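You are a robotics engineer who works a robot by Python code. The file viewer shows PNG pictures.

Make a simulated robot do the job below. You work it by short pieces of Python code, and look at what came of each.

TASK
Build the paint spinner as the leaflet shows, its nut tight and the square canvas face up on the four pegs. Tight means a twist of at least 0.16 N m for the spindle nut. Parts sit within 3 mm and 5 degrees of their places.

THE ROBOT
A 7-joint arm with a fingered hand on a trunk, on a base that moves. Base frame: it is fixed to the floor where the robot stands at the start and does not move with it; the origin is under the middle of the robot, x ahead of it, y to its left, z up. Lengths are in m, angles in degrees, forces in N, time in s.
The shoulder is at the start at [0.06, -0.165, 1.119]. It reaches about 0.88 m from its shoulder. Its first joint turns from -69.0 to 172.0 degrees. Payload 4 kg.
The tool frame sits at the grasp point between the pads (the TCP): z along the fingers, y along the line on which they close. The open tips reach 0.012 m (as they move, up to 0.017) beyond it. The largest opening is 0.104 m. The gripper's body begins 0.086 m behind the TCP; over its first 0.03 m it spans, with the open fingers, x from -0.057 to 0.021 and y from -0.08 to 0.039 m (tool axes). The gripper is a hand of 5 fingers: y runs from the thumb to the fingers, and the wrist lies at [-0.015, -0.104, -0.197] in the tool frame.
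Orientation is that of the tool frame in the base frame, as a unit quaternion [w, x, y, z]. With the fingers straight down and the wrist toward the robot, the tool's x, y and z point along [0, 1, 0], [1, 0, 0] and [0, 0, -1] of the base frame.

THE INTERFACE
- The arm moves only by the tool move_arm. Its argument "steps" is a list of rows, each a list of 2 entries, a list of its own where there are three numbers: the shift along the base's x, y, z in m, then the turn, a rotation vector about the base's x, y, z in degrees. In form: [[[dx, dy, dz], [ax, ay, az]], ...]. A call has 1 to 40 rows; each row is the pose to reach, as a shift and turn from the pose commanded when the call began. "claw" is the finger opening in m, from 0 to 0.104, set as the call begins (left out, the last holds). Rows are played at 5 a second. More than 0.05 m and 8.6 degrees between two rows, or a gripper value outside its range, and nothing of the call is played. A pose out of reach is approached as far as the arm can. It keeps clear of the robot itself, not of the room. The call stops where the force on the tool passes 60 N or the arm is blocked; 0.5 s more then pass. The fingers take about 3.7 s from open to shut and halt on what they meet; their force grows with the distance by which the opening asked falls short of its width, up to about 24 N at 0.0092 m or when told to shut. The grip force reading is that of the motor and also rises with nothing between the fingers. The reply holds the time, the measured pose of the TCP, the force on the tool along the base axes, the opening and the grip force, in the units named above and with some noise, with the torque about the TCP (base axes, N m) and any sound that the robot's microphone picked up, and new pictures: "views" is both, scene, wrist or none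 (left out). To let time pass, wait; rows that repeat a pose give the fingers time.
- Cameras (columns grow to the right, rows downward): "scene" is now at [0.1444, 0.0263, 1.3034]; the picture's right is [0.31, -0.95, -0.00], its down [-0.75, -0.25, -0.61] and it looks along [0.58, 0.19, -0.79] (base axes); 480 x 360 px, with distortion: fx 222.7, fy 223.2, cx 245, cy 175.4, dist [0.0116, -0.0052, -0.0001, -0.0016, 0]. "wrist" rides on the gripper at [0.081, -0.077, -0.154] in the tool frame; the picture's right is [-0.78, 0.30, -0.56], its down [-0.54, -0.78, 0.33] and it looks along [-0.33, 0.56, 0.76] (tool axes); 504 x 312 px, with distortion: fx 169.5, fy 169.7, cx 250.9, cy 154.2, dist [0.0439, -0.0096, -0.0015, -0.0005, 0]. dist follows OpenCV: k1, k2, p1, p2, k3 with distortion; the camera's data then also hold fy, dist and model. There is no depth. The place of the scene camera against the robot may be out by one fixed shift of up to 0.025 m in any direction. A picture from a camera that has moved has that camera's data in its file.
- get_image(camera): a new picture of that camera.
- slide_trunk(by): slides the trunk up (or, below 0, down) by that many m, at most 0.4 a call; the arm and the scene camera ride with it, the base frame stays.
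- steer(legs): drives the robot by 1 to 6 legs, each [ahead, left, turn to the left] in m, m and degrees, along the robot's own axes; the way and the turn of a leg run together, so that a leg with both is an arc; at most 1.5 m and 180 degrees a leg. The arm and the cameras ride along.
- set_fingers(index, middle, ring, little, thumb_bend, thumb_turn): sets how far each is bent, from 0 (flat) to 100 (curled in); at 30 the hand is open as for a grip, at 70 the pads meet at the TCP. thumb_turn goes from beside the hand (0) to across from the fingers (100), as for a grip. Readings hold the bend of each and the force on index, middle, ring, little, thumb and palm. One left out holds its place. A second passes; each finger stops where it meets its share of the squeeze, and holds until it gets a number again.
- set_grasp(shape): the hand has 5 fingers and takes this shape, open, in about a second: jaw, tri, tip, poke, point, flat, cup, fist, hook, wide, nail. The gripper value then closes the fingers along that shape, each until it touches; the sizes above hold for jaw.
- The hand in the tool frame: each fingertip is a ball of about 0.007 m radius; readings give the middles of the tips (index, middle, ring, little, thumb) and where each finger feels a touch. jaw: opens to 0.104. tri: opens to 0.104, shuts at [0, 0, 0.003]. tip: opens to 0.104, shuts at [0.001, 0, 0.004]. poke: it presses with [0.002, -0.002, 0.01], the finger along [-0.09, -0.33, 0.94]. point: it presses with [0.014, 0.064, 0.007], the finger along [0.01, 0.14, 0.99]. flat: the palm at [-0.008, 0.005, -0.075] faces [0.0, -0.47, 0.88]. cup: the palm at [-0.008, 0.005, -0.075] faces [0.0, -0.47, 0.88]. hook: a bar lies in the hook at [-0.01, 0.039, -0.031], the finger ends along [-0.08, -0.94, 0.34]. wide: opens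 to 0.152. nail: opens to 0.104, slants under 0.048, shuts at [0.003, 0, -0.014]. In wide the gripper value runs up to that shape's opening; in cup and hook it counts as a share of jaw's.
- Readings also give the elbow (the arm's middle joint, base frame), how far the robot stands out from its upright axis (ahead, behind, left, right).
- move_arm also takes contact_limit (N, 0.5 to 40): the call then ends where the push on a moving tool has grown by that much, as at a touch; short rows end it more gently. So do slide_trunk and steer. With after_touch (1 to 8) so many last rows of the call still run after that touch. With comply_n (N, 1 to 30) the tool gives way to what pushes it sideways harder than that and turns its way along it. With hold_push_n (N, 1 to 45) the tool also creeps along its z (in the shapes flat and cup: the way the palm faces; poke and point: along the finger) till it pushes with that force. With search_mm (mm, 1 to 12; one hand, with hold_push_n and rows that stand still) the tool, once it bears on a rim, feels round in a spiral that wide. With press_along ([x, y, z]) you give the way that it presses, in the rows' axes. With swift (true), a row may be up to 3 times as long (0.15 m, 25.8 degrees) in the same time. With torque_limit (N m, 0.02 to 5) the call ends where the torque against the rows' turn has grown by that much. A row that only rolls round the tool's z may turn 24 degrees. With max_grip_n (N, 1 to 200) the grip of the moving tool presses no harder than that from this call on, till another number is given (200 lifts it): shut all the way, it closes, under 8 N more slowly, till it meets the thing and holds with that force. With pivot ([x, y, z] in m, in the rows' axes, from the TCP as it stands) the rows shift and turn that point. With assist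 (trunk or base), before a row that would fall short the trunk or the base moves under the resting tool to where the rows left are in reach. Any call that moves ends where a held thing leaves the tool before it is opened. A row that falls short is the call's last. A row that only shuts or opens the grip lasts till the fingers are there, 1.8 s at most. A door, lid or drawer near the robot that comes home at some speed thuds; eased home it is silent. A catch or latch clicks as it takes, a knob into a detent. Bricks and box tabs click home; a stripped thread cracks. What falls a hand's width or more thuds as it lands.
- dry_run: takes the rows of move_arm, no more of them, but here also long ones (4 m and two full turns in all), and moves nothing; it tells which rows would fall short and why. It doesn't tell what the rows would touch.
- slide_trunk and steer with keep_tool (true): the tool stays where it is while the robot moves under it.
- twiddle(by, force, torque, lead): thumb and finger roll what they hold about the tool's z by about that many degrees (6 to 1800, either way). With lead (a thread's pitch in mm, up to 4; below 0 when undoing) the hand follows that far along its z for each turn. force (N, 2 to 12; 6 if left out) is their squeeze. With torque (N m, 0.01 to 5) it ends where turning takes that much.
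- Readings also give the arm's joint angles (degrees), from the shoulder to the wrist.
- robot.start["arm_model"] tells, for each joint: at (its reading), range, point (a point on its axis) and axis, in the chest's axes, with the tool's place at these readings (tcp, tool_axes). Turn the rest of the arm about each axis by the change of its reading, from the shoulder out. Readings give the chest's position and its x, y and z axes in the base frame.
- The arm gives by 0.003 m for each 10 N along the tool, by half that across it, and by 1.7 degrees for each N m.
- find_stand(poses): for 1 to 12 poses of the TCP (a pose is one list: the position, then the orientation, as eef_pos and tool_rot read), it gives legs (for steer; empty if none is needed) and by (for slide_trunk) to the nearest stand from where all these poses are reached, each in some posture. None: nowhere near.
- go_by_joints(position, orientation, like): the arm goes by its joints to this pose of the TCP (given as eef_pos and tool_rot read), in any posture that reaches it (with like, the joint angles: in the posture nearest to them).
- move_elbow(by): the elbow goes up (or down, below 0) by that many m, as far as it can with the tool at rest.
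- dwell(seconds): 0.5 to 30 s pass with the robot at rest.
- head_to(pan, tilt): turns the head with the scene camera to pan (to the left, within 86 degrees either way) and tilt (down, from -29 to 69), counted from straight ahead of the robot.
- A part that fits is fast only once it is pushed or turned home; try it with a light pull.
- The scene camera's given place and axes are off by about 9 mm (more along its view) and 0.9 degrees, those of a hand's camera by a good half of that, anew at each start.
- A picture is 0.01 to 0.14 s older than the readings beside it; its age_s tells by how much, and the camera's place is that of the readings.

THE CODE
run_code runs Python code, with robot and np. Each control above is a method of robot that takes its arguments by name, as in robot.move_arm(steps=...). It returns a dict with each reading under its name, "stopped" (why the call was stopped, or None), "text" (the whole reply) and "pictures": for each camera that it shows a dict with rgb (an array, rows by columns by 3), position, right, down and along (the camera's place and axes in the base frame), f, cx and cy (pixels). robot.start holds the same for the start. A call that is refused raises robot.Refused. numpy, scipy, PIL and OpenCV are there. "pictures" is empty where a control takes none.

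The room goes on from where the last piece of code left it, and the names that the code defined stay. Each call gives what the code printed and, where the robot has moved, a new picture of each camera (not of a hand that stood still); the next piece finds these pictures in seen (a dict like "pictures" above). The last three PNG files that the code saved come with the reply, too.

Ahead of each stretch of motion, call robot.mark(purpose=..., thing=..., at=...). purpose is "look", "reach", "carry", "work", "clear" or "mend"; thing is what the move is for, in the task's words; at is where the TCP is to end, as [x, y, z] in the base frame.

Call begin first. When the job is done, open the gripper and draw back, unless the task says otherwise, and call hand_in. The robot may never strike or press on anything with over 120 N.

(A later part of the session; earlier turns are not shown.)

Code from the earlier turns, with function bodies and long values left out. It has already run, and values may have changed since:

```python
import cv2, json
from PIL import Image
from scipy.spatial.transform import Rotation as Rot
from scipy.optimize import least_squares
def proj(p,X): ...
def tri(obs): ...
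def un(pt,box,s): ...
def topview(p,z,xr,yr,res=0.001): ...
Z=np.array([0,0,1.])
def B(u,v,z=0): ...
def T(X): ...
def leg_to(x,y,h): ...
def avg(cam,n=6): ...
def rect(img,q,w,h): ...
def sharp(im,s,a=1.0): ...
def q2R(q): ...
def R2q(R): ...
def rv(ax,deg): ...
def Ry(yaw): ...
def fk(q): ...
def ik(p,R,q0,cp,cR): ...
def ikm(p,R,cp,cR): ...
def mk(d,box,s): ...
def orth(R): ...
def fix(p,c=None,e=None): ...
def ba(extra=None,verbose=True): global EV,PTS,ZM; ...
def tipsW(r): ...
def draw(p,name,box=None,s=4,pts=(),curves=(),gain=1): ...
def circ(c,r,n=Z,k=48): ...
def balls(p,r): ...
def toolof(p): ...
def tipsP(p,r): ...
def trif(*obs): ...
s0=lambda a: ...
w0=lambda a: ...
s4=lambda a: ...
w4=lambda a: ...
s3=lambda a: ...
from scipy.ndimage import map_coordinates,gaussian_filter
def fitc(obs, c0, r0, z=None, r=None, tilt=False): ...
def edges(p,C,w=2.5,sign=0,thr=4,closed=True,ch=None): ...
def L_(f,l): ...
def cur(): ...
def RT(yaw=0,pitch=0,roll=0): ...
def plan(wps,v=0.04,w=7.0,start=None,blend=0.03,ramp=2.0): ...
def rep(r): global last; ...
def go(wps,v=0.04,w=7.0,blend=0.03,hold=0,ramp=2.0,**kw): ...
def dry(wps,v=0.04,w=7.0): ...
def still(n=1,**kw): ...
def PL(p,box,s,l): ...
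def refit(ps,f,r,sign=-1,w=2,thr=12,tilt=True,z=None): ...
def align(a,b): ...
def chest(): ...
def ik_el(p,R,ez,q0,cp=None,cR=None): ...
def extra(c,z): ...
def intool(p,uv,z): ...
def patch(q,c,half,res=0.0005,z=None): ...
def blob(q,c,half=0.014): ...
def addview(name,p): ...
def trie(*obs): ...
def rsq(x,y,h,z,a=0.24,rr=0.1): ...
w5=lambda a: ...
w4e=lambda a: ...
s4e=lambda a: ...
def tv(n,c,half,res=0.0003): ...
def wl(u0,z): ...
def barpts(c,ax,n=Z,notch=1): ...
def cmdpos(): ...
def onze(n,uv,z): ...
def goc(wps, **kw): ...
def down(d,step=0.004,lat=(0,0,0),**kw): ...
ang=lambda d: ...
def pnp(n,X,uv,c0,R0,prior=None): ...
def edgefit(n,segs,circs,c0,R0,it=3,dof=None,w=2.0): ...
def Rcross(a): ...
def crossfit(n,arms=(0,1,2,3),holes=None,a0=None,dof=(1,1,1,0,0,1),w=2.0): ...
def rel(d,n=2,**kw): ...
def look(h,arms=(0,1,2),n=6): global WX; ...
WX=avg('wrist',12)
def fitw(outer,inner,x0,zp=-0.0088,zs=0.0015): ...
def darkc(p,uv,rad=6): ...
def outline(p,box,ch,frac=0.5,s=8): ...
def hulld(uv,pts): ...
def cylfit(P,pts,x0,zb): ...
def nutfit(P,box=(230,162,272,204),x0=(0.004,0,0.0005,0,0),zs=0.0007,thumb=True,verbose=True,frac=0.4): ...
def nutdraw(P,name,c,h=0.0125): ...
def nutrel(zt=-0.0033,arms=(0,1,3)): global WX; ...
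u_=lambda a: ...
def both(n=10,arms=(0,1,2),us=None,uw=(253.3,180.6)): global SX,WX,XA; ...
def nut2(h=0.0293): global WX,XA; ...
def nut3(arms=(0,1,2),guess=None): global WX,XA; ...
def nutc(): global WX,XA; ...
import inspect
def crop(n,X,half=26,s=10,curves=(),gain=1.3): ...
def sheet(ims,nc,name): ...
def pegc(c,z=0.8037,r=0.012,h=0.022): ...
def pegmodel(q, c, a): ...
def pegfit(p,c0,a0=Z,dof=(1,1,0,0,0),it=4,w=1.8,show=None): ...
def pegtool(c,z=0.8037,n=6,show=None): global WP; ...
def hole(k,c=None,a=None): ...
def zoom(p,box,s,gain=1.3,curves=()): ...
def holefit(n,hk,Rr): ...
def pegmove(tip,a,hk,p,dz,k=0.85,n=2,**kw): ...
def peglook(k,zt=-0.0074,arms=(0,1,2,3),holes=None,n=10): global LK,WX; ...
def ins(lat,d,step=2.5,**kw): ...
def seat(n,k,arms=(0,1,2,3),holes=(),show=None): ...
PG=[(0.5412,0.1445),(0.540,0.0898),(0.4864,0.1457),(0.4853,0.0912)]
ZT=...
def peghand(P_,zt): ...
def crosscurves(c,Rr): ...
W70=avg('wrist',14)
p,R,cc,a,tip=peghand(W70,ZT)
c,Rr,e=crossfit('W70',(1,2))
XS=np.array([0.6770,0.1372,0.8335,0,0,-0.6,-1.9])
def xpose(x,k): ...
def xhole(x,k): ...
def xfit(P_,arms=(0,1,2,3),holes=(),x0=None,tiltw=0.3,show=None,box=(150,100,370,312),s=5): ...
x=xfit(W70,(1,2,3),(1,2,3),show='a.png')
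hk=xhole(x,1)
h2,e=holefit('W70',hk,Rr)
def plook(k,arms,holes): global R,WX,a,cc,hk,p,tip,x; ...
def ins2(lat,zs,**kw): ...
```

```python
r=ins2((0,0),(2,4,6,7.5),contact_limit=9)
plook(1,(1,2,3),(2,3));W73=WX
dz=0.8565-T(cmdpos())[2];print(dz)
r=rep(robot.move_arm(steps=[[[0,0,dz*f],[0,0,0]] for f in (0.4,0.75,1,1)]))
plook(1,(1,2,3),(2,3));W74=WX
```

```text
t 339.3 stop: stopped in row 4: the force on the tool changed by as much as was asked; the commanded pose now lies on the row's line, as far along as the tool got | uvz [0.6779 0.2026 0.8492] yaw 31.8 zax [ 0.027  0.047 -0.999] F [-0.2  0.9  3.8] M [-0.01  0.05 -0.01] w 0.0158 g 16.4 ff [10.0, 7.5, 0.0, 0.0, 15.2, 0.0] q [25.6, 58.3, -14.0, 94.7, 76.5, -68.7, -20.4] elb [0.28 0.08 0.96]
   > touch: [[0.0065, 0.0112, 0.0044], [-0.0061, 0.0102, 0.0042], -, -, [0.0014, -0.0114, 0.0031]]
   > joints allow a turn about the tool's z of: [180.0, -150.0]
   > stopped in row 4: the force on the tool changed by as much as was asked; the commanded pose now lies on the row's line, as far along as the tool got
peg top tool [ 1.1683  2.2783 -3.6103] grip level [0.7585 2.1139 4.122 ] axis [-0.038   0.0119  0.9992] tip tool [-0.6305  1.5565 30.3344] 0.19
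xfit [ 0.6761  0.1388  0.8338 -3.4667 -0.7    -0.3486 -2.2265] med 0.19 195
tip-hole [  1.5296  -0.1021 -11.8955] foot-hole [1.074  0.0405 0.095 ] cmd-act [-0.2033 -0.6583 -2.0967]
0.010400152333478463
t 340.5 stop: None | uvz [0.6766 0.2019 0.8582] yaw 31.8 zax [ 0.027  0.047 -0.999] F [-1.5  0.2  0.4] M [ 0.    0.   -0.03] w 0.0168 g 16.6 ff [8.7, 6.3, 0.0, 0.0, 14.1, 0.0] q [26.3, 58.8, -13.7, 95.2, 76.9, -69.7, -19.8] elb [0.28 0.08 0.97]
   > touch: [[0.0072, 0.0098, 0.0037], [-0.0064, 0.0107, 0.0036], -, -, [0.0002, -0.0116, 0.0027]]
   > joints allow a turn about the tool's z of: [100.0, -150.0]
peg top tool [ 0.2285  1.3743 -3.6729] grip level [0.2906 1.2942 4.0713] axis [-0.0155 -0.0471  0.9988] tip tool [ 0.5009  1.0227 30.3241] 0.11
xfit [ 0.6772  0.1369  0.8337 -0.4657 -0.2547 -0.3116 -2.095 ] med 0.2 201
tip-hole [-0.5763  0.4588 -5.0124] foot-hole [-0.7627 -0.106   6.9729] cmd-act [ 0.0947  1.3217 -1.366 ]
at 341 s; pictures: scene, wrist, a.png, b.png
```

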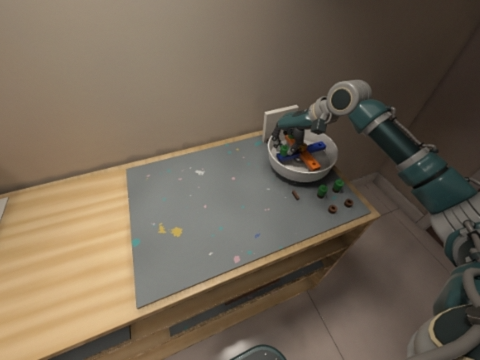

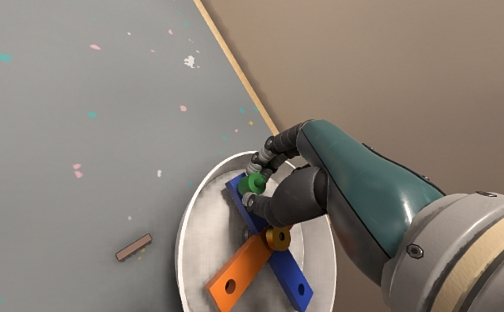

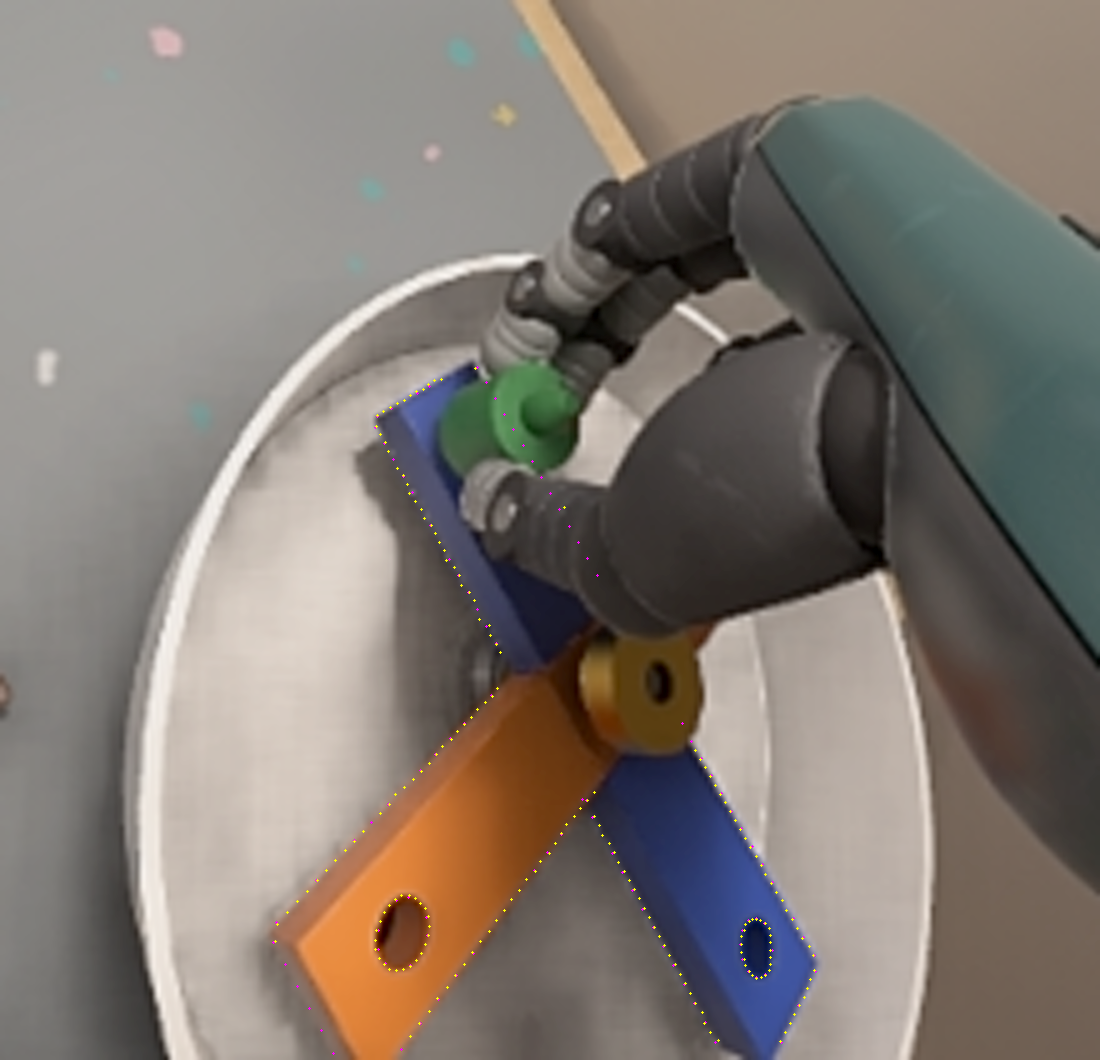

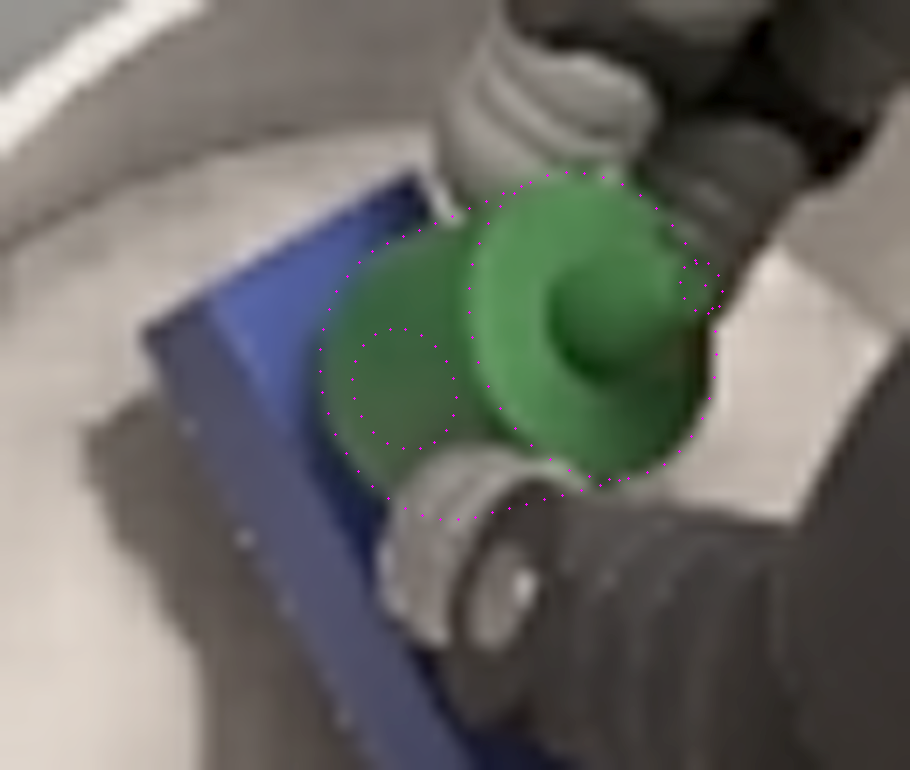

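```python
r=ins2((0.2,0.2),(3,6,8.5),contact_limit=4)
plook(1,(1,2,3),(2,3));W75=WX
def seat2(k,arms,holes):
    global WX,x
    WX=avg('wrist',12);x=xfit(WX,arms,holes);hk=xhole(x,k);cc,a,e=pegfit(WX,hk+Z*0.022,dof=(0,0,1,0,0));print('shoulder over bar',(cc-hk)[2]*1e3,e)
    Image.fromarray(zoom(WX,(215,155,285,215),14,curves=[circ(hk,0.012,k=40),circ(hk+Z*0.022,0.012,k=40)])).save('b.png');return (cc-hk)[2]
if (cc-a*0.022-hk)[2]<0.002:
    robot.mark(purpose='clear',thing='second peg',at=(hole(1)+Z*0.06).tolist())
    r=still(1,claw=0.032);seat2(1,(1,2,3),(2,3));W76=WX
```

```text
t 341.6 stop: None | uvz [0.6782 0.2018 0.8488] yaw 31.8 zax [ 0.027  0.047 -0.999] F [-0.  -0.2  2.5] M [0.02 0.05 0.  ] w 0.0162 g 15.2 ff [8.9, 5.0, 0.1, 0.0, 13.7, 0.0] q [25.5, 58.4, -13.9, 94.9, 76.6, -68.8, -20.3] elb [0.28 0.08 0.97]
   > touch: [[0.007, 0.0104, 0.003], [-0.0064, 0.0106, 0.0036], -, -, [-0.0002, -0.0119, 0.0027]]
   > joints allow a turn about the tool's z of: [180.0, -150.0]
peg top tool [ 0.551   1.778  -3.6471] grip level [0.2626 1.6417 4.0912] axis [-0.0322 -0.0046  0.9995] tip tool [-0.7149  1.1793 30.324 ] 0.12
xfit [ 0.6775  0.1383  0.8343 -3.2051 -0.2422 -0.487  -2.0721] med 0.19 192
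tip-hole [  0.5555  -0.2007 -11.0738] foot-hole [ 0.1688 -0.2565  0.9198] cmd-act [-1.0209  0.1089 -1.4674]
t 343.1 stop: None | uvz [0.6788 0.2012 0.8467] yaw 31.9 zax [ 0.026  0.046 -0.999] F [ 0.7  0.4 -0.6] M [-0.02  0.02  0.01] w 0.0313 g 0.1 ff [0.0, 0.1, 0.0, 0.0, 0.0, 0.0] q [25.6, 58.3, -14.0, 94.7, 76.6, -68.8, -20.4] elb [0.28 0.08 0.96]
   > mean force: [0.19, 0.18, 0.9]
   > joints allow a turn about the tool's z of: [180.0, -150.0]
xfit [ 0.6768  0.1364  0.8338 -0.3926 -0.1111 -0.3578 -1.8952] med 0.19 184
shoulder over bar 22.26275947777856 0.19962551683160867
at 343 s; pictures: scene, wrist, a.png, b.png
```

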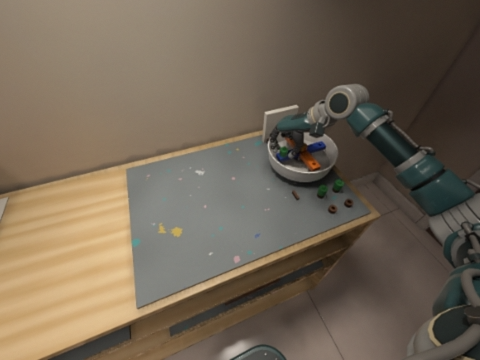

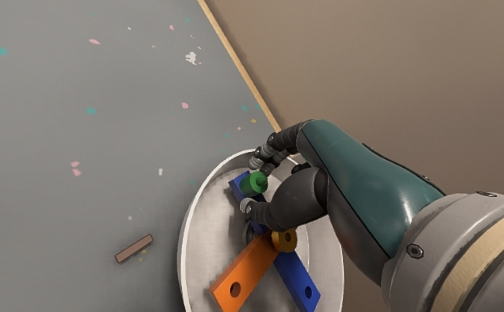

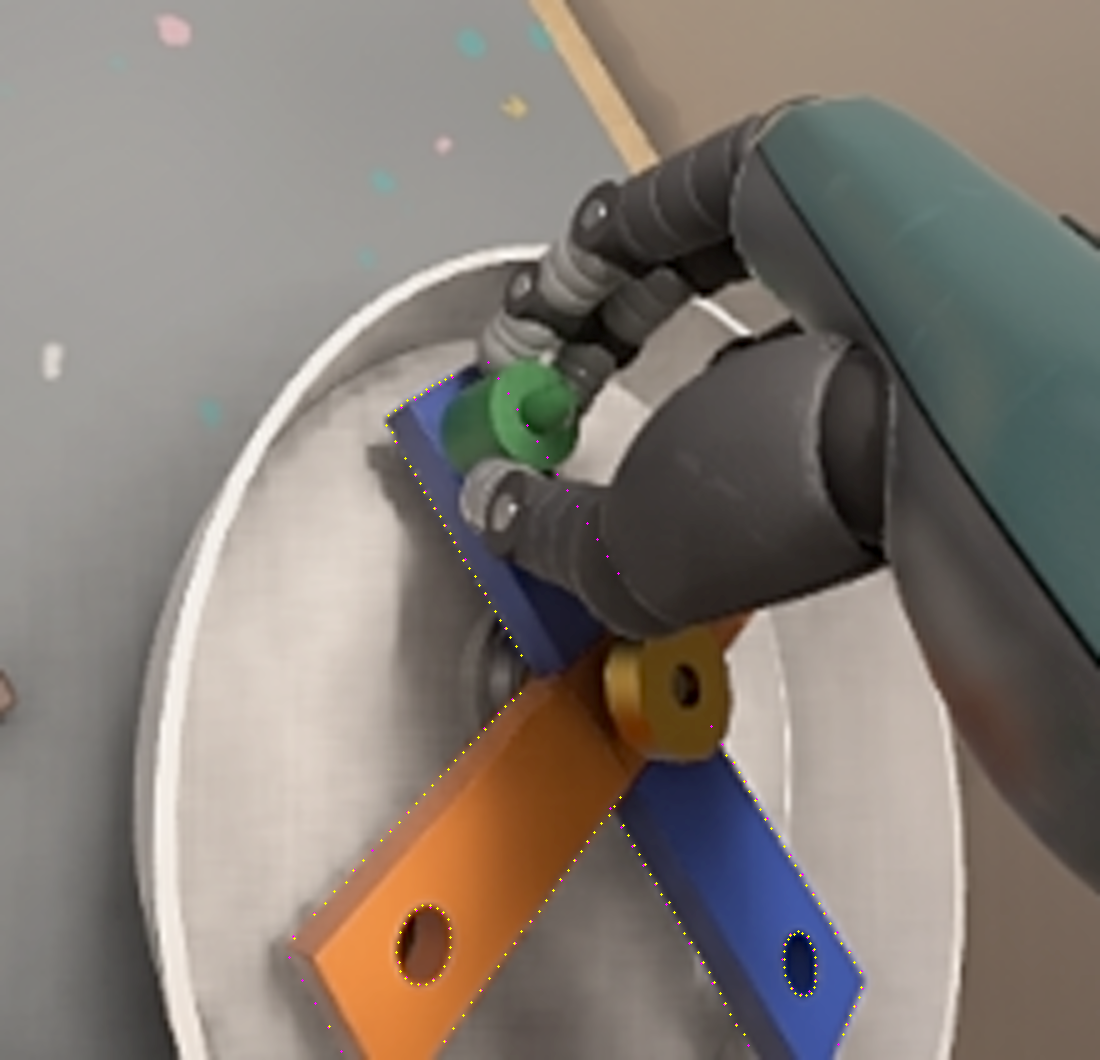

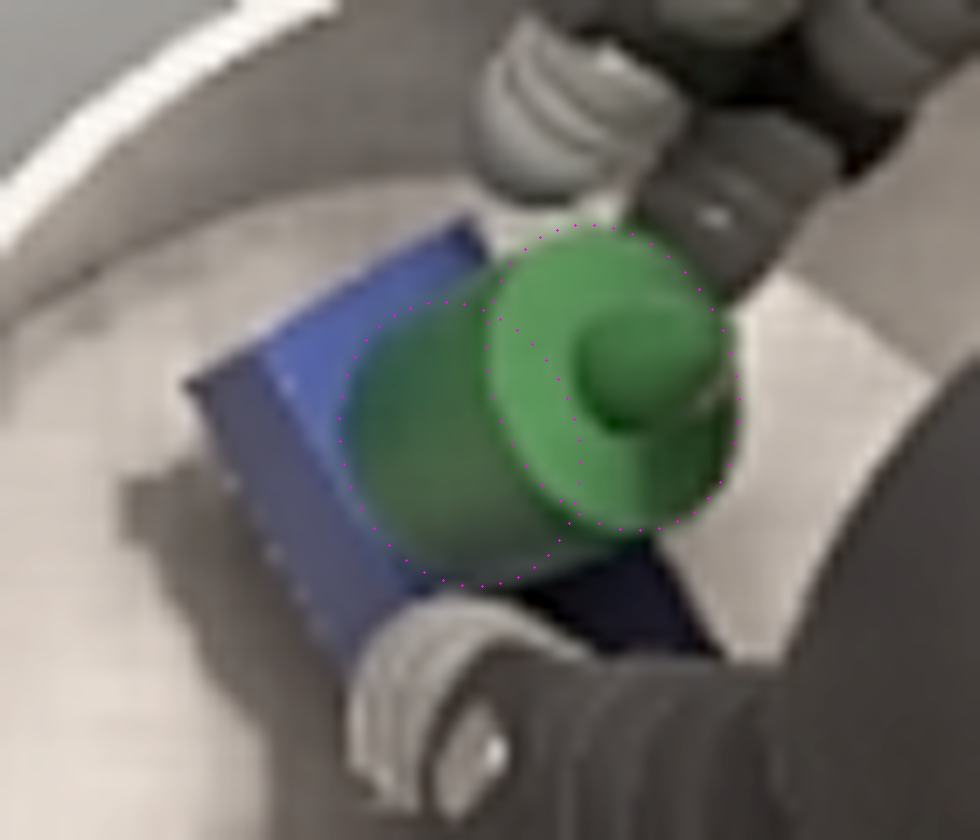

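```python
PG[1]=(0.5402,0.0898);c=PG[1];p0=T(cmdpos())
robot.mark(purpose='reach',thing='third peg',at=B(*c,0.799).tolist())
r=goc([(B(p0[0]+0.001,p0[1],0.905),None),(B(c[0],c[1]+0.002,0.89),Ry(-60)),(B(*c,0.823),Ry(-60))],claw=0.035,blend=0.025,w=8)
h=pegtool(c,show='a.png');W77=WP;print(T(cmdpos()))
draw(W77,'b.png',(170,60,400,290),5,gain=1.3)
```

```text
t 346.9 stop: None | uvz [0.5385 0.0887 0.8252] yaw -60.0 zax [-0.003  0.001 -1.   ] F [-0.8 -0.3 -0.6] M [ 0.04  0.   -0.02] w 0.0341 g 0.1 ff [0.0, 0.0, 0.1, 0.1, 0.0, 0.0] q [-12.0, 65.3, 9.2, 121.2, 30.1, -94.1, 80.3] elb [0.18 0.06 0.98]
   > joints allow a turn about the tool's z of: [90.0, -120.0]
peg [0.5407 0.0893 0.8037] tool mm [ 2.3495  0.6403 19.681 ] uv mm [  2.3169   0.6312 -19.6852] 0.15 tcp [0.5383 0.0887 0.8234]
[0.5403 0.0898 0.8229]
at 347 s; pictures: scene, wrist, a.png, b.png
```

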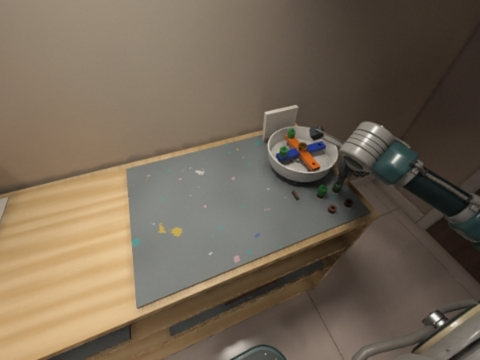

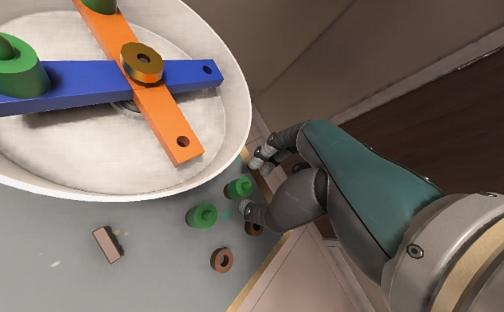

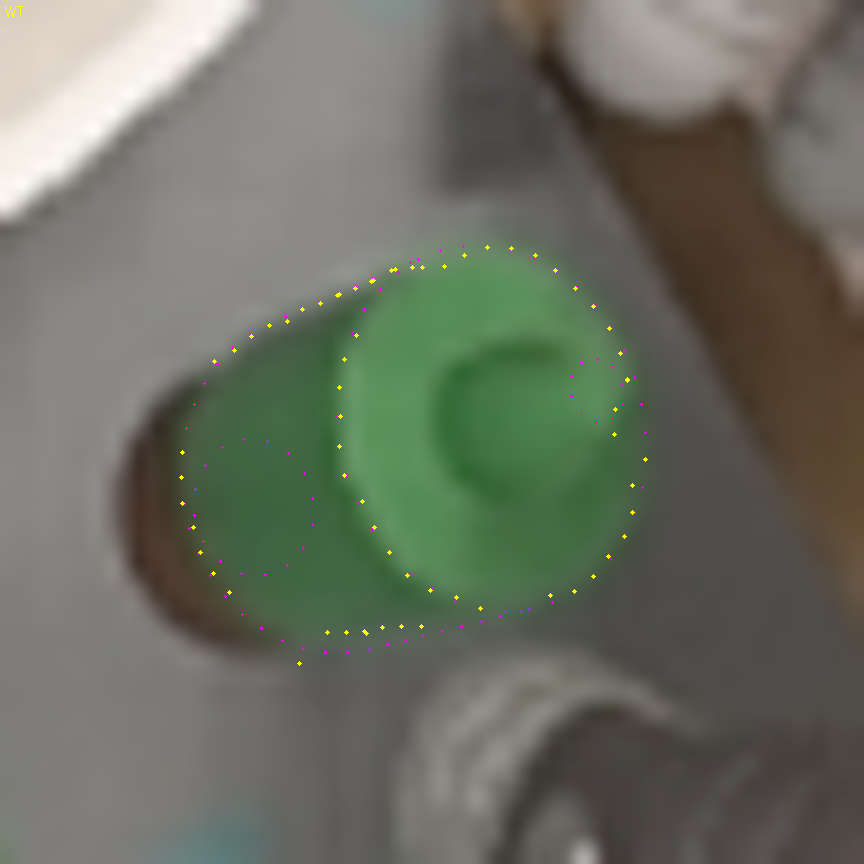

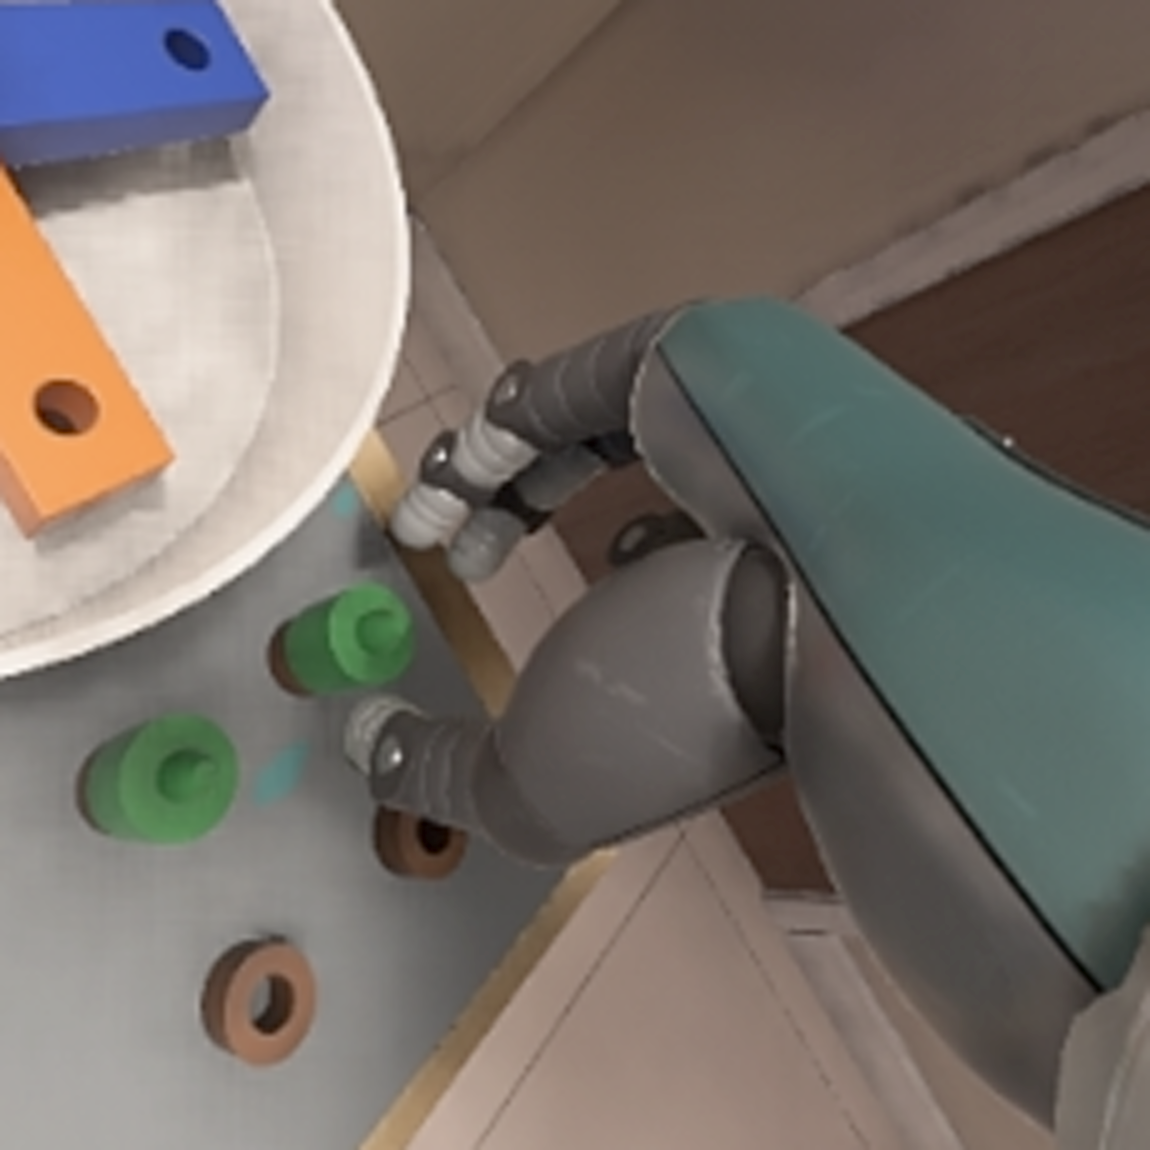

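```python
print(T(pegfit(W77,B(*PG[0],0.8037),w=2.5)[0]))
def grab(c,d):
    global ZT
    r=rel(d,3);z1=T(r['eef_pos'])[2]
    h=pegtool(c,show='a.png');z2=T(toolof(WP)[0])[2]
    if np.hypot(h[0],h[1])<0.0022 and np.linalg.norm(r['wrist_force'])<2.5:
        o=T(toolof(WP)[1]@[h[0]-0.0002,h[1]-0.0003,0])*1e3
        r=rel((o[0]*.8,o[1]*.8,0),1,claw=0.0);z3=T(r['eef_pos'])[2];h=pegtool(c,show='b.png');z4=T(toolof(WP)[0])[2]
        ZT=np.mean([z1,z2,z3,z4])-0.8037;print(ZT,r['fingertips'])
grab(PG[1],(1.9,0.6,-24.5))
```

```text
[0.5417 0.1439 0.8037]
t 348.0 stop: None | uvz [0.5402 0.0902 0.7988] yaw -59.9 zax [ 0.  0. -1.] F [ 0.2 -0.2 -0.1] M [ 0.04 -0.01  0.  ] w 0.0341 g 0.0 ff [0.0, 0.1, 0.1, 0.1, 0.1, 0.0] q [-11.5, 63.4, 5.6, 119.2, 26.9, -91.6, 80.9] elb [0.17 0.06 0.97]
   > joints allow a turn about the tool's z of: [90.0, -120.0]
peg [0.5399 0.0894 0.8037] tool mm [-1.0844 -0.1005 -5.8697] uv mm [-0.988  -0.4589  5.8696] 0.2 tcp [0.5409 0.0899 0.7978]
t 348.6 stop: None | uvz [0.5405 0.0901 0.7989] yaw -59.8 zax [ 0.  0. -1.] F [-0.2  0.6  0.7] M [-0.01 -0.    0.02] w 0.0212 g 0.0 ff [0.4, 0.0, 0.1, 0.0, 0.3, 0.0] q [-11.9, 63.4, 6.0, 119.4, 26.9, -91.5, 80.9] elb [0.18 0.06 0.97]
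   > joints allow a turn about the tool's z of: [90.0, -230.0]
peg [0.5394 0.0907 0.8037] tool mm [ 0.019   0.2087 -5.6743] uv mm [ 0.1275 -0.1773  5.674 ] 0.19 tcp [0.5393 0.0909 0.798 ]
-0.005310896010546462 [[0.009, 0.0159, 0.0037], [-0.0087, 0.0181, 0.0037], [-0.0249, -0.0074, -0.0567], [-0.0359, -0.0078, -0.0614], [0.0009, -0.0196, 0.0033]]
at 349 s; pictures: scene, wrist, a.png, b.png
```

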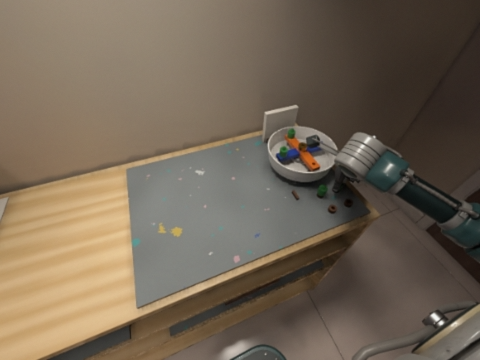

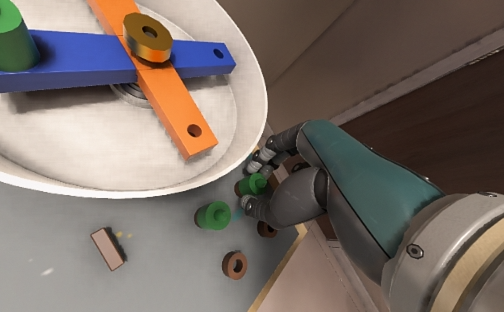

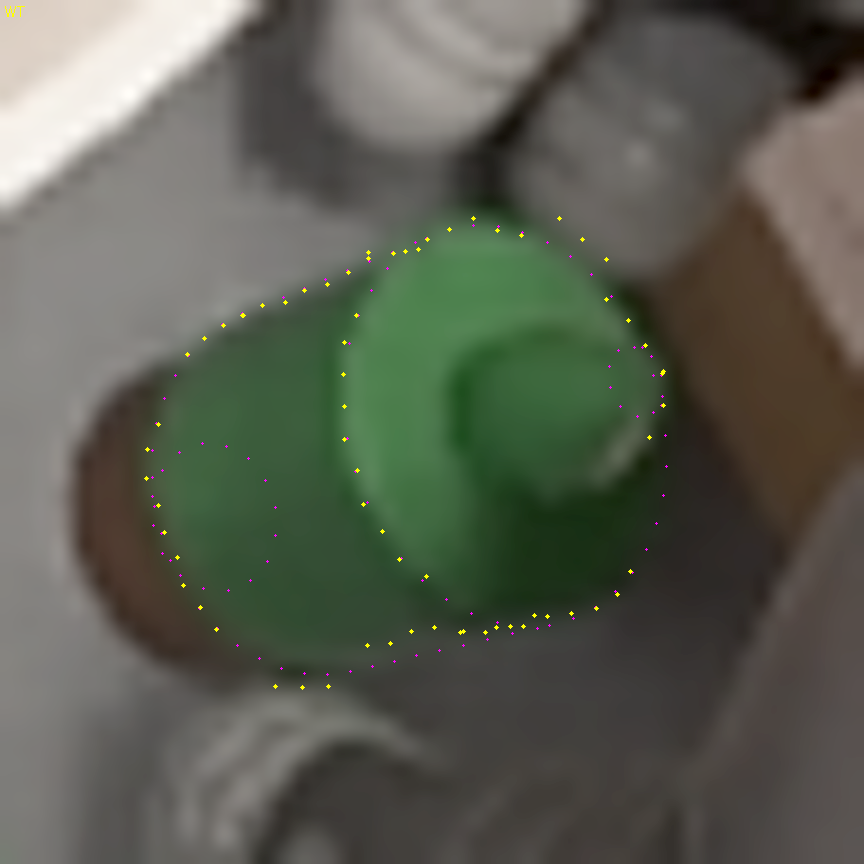

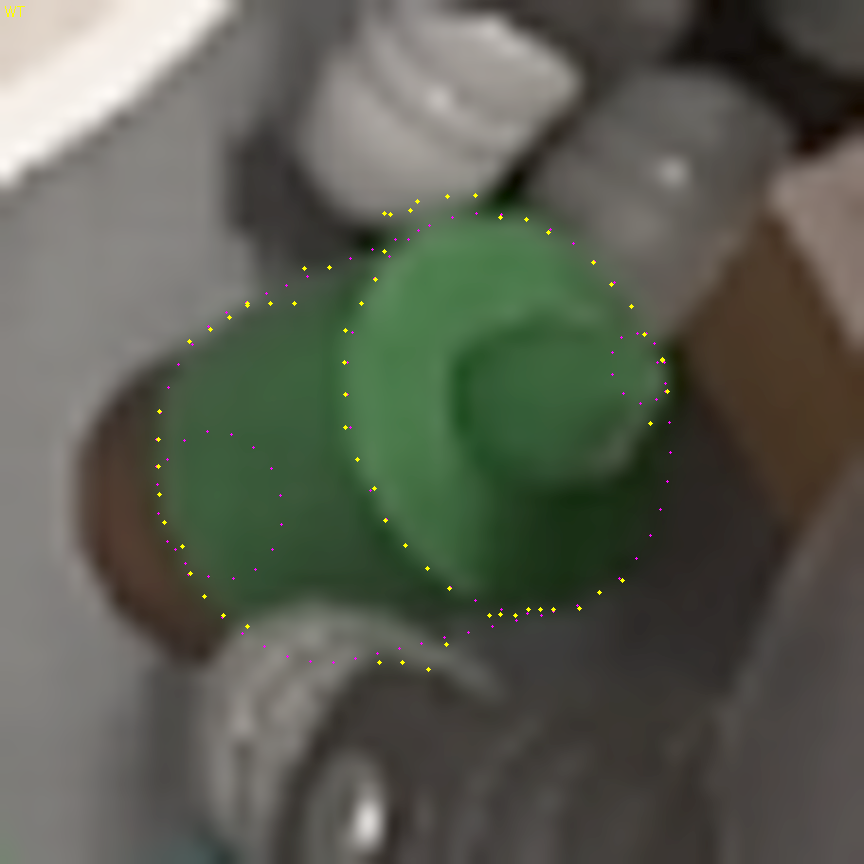

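```python
r=robot.get_image(camera='wrist')
if 'grip_force' in r: rep(r)
else: r=rep(robot.dwell(seconds=0.5))
assert r['grip_force']>8
XS=np.array([0.6770,0.1372,0.8335,0,0,-0.4,-1.9]);H=T(xhole(XS,3));p0=T(cmdpos())
robot.mark(purpose='carry',thing='third peg',at=(xhole(XS,3)+Z*0.017).tolist())
r=goc([(B(p0[0],p0[1],0.90),None),(B(H[0]-0.012,H[1],0.897),None),(B(H[0],H[1],0.881),None)],blend=0.025)
plook(3,(0,1,2,3),(2,3));W78=WX
```

```text
t 349.1 stop: None | uvz [0.5401 0.0903 0.7988] yaw -59.9 zax [ 0.  0. -1.] F [ 0.  -0.4 -0.6] M [ 0.03 -0.02  0.02] w 0.0165 g 16.2 ff [4.4, 2.3, 0.0, 0.0, 5.9, 0.0] q [-12.1, 63.4, 6.1, 119.5, 26.9, -91.5, 81.0] elb [0.17 0.07 0.97]
   > mean force: [-0.39, -0.46, 0.77]
   > touch: [[0.007, 0.0098, 0.0041], [-0.0054, 0.0096, 0.0037], -, -, [0.0005, -0.012, 0.0033]]
t 351.3 stop: None | uvz [0.6739 0.0706 0.8818] yaw -59.8 zax [-0.003  0.001 -1.   ] F [-0.3  0.   0.1] M [ 0.01 -0.04 -0.04] w 0.0149 g 11.4 ff [8.2, 5.1, 0.0, 0.0, 12.5, 0.0] q [35.9, 57.4, -20.6, 95.6, 27.9, -98.7, 67.3] elb [0.31 0.09 0.98]
   > touch: [[0.0068, 0.0088, 0.004], [-0.006, 0.0106, 0.0046], -, -, [0.0009, -0.0119, 0.0027]]
   > joints allow a turn about the tool's z of: [30.0, -160.0]
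peg top tool [ 0.3167  0.7955 -5.3118] grip level [0.2972 0.6318 3.9976] axis [ 0.0124 -0.0136  0.9998] tip tool [ 0.2457  0.1976 28.6829] 0.11
xfit [ 0.6751  0.1351  0.8282 -0.2888  1.8435 -0.9269 -1.5407] med 0.19 245
tip-hole [ 2.2493  1.4579 24.8866] foot-hole [ 2.3979  1.2942 36.8846] cmd-act [-0.1306  0.5786 -0.7947]
at 351 s; pictures: scene, wrist, a.png, b.png
```

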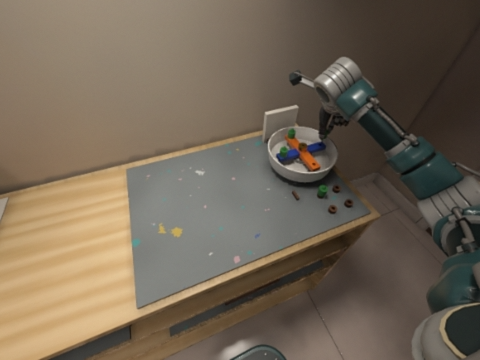

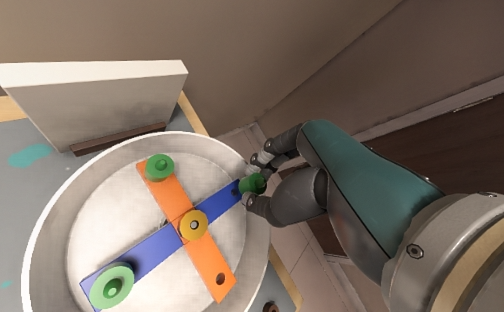

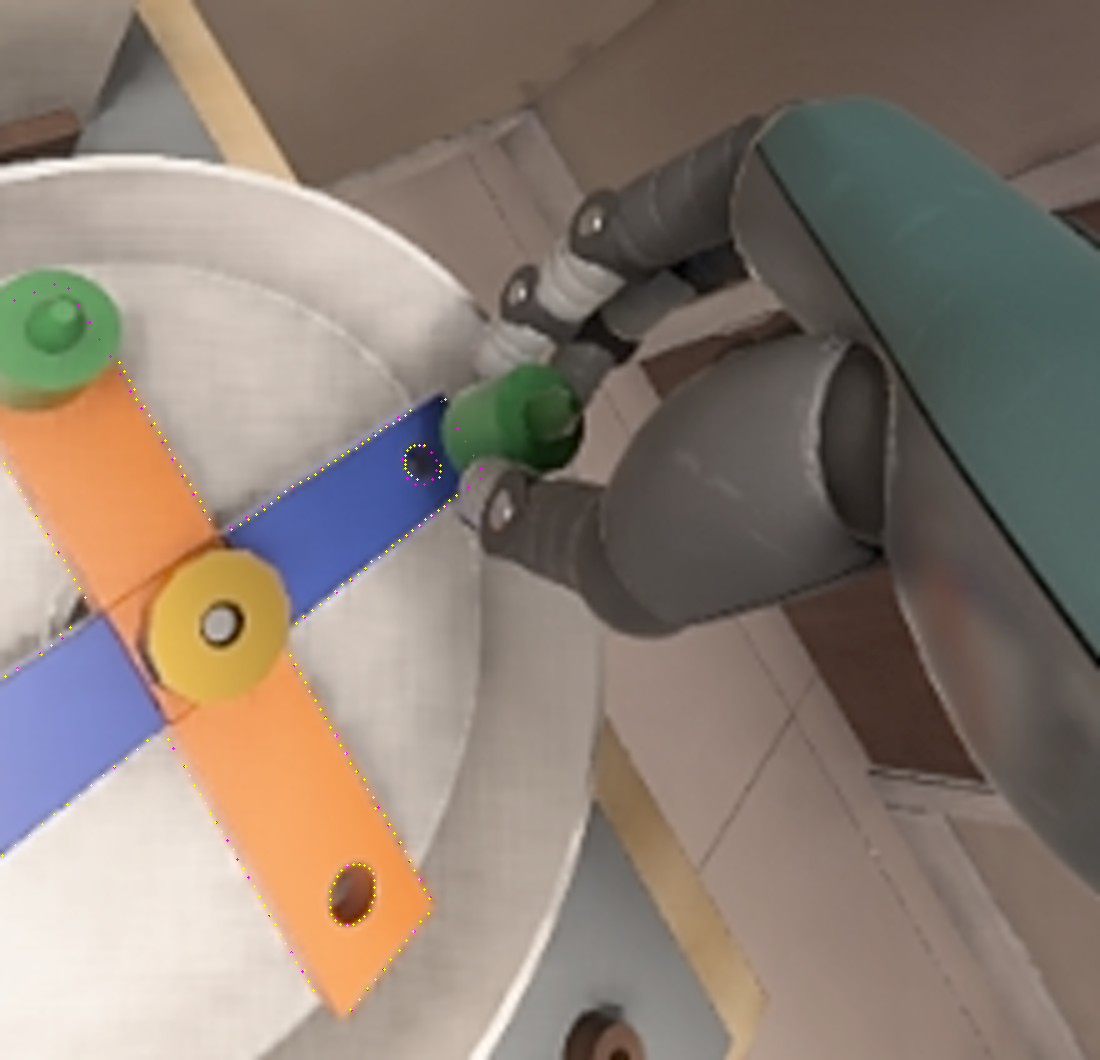

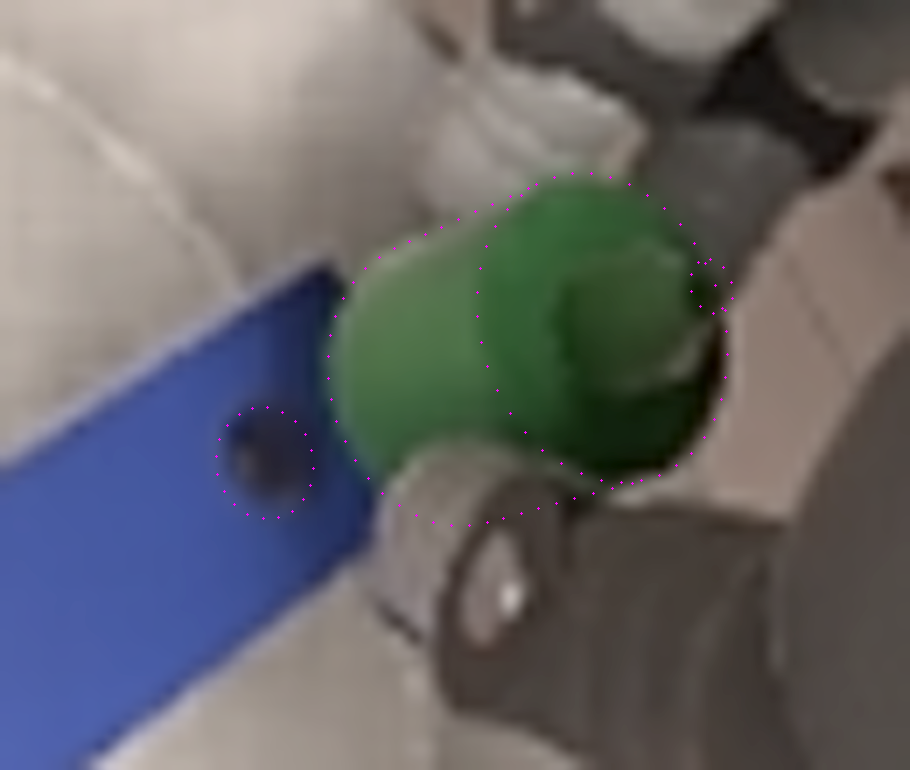

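```python
src=inspect.getsource(xfit)
src=src.replace("    W=lambda x,k,C","    for k in PLACED: M.append((k,circ([.066,0,0.022],.012,k=36),2))\n    W=lambda x,k,C")
src=src.replace("e=e[((v>0.3) if k%2==0 else (v<0.08))&(g<0.03)]","e=e[g>0.05] if cl==2 else e[((v>0.3) if k%2==0 else (v<0.08))&(g<0.03)]")
src=src.replace("y[3:5]*tiltw,","np.tile(y[3:5]*tiltw,3),[(y[2]-0.8335)*150]*6,").replace("(2.5,1.8,1.2,1.2)","(2.5,2.0,1.5,1.2,1.2)")
XSRC=src;exec(src);PLACED=(0,1)
x=xfit(W78,(0,1,2,3),(2,),show='a.png',box=(70,130,290,312),s=6);hk=xhole(x,3);print(T(hk),T(tip-hk)*1e3)
Image.fromarray(zoom(W78,(215,160,280,215),14,curves=[circ(hk,.0053,k=20)])).save('b.png')
```

```text
xfit [ 0.6761  0.1358  0.8325  0.0119 -0.0609 -0.6491 -1.3978] med 0.17 287
[0.6745 0.0698 0.8325] [ 1.0921  0.6894 20.9641]
at 351 s; pictures: a.png, b.png
```

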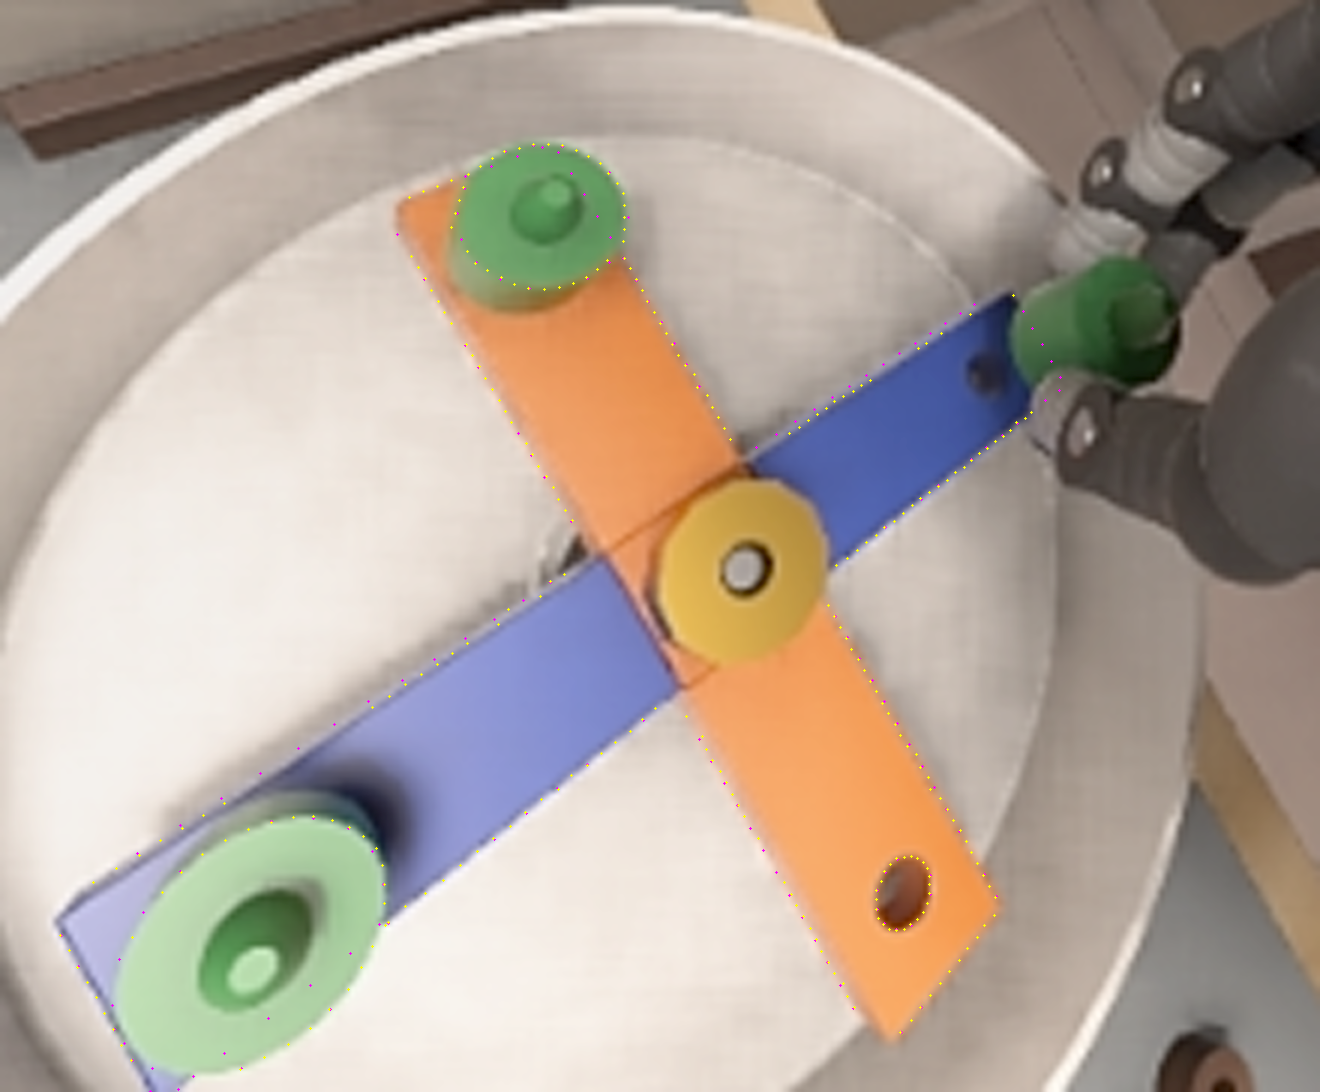

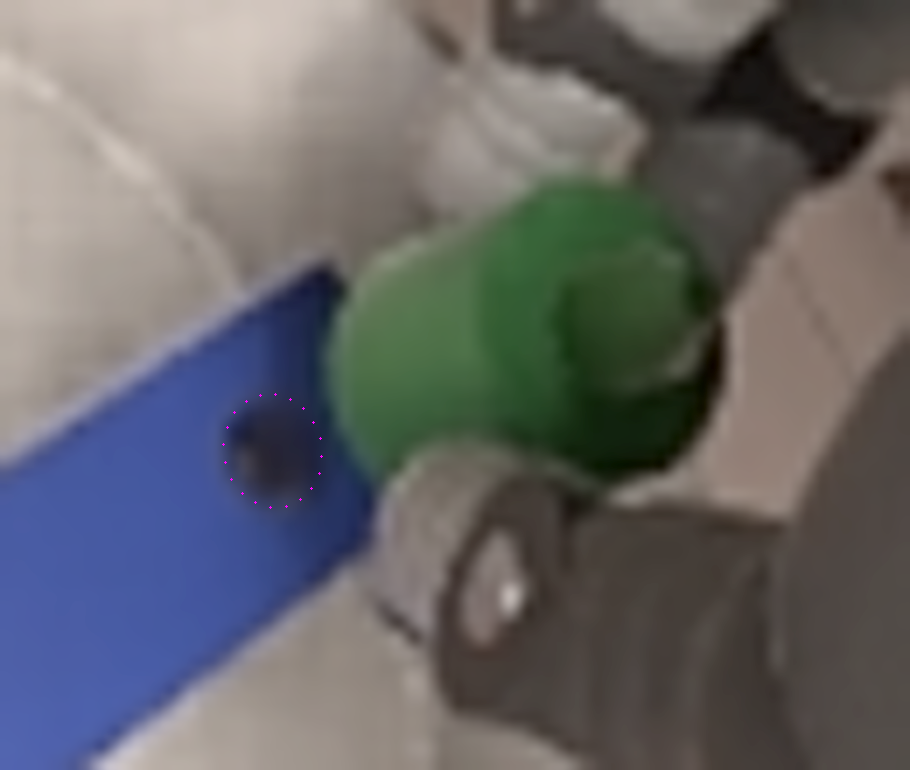

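```python
r=rel((-1.4,-0.8,-16.5),3)
XSRC=XSRC.replace("(y[5]-y[6]-1.3)*0.3","[(y[5]-y[6]-1.45)*0.4]*12");exec(XSRC)
plook(3,(0,1,2,3),(2,));W79=WX
```

```text
t 352.4 stop: None | uvz [0.6724 0.0716 0.8654] yaw -59.9 zax [ 0.  0. -1.] F [ 1.   1.2 -0.4] M [-0.05 -0.01 -0.01] w 0.0151 g 11.2 ff [8.3, 4.7, 0.1, 0.0, 11.8, 0.1] q [33.3, 57.2, -20.5, 95.7, 27.2, -96.7, 68.5] elb [0.31 0.09 0.97]
   > touch: [[0.0066, 0.0085, 0.0042], [-0.006, 0.01, 0.0047], -, -, [0.0013, -0.0121, 0.0026]]
   > joints allow a turn about the tool's z of: [120.0, -160.0]
peg top tool [ 0.2317  0.4207 -5.3108] grip level [-0.0143  0.4421  3.9969] axis [0.0213 0.0149 0.9997] tip tool [-0.6667  0.4988 28.6773] 0.14
xfit [ 0.6751  0.136   0.8325  0.0255  0.1038 -0.7016 -1.3631] med 0.15 270
tip-hole [-1.9987 -0.1785  3.3882] foot-hole [-1.7435  0.0007 15.3842] cmd-act [1.5179 0.0948 0.5693]
at 352 s; pictures: scene, wrist, a.png, b.png
```

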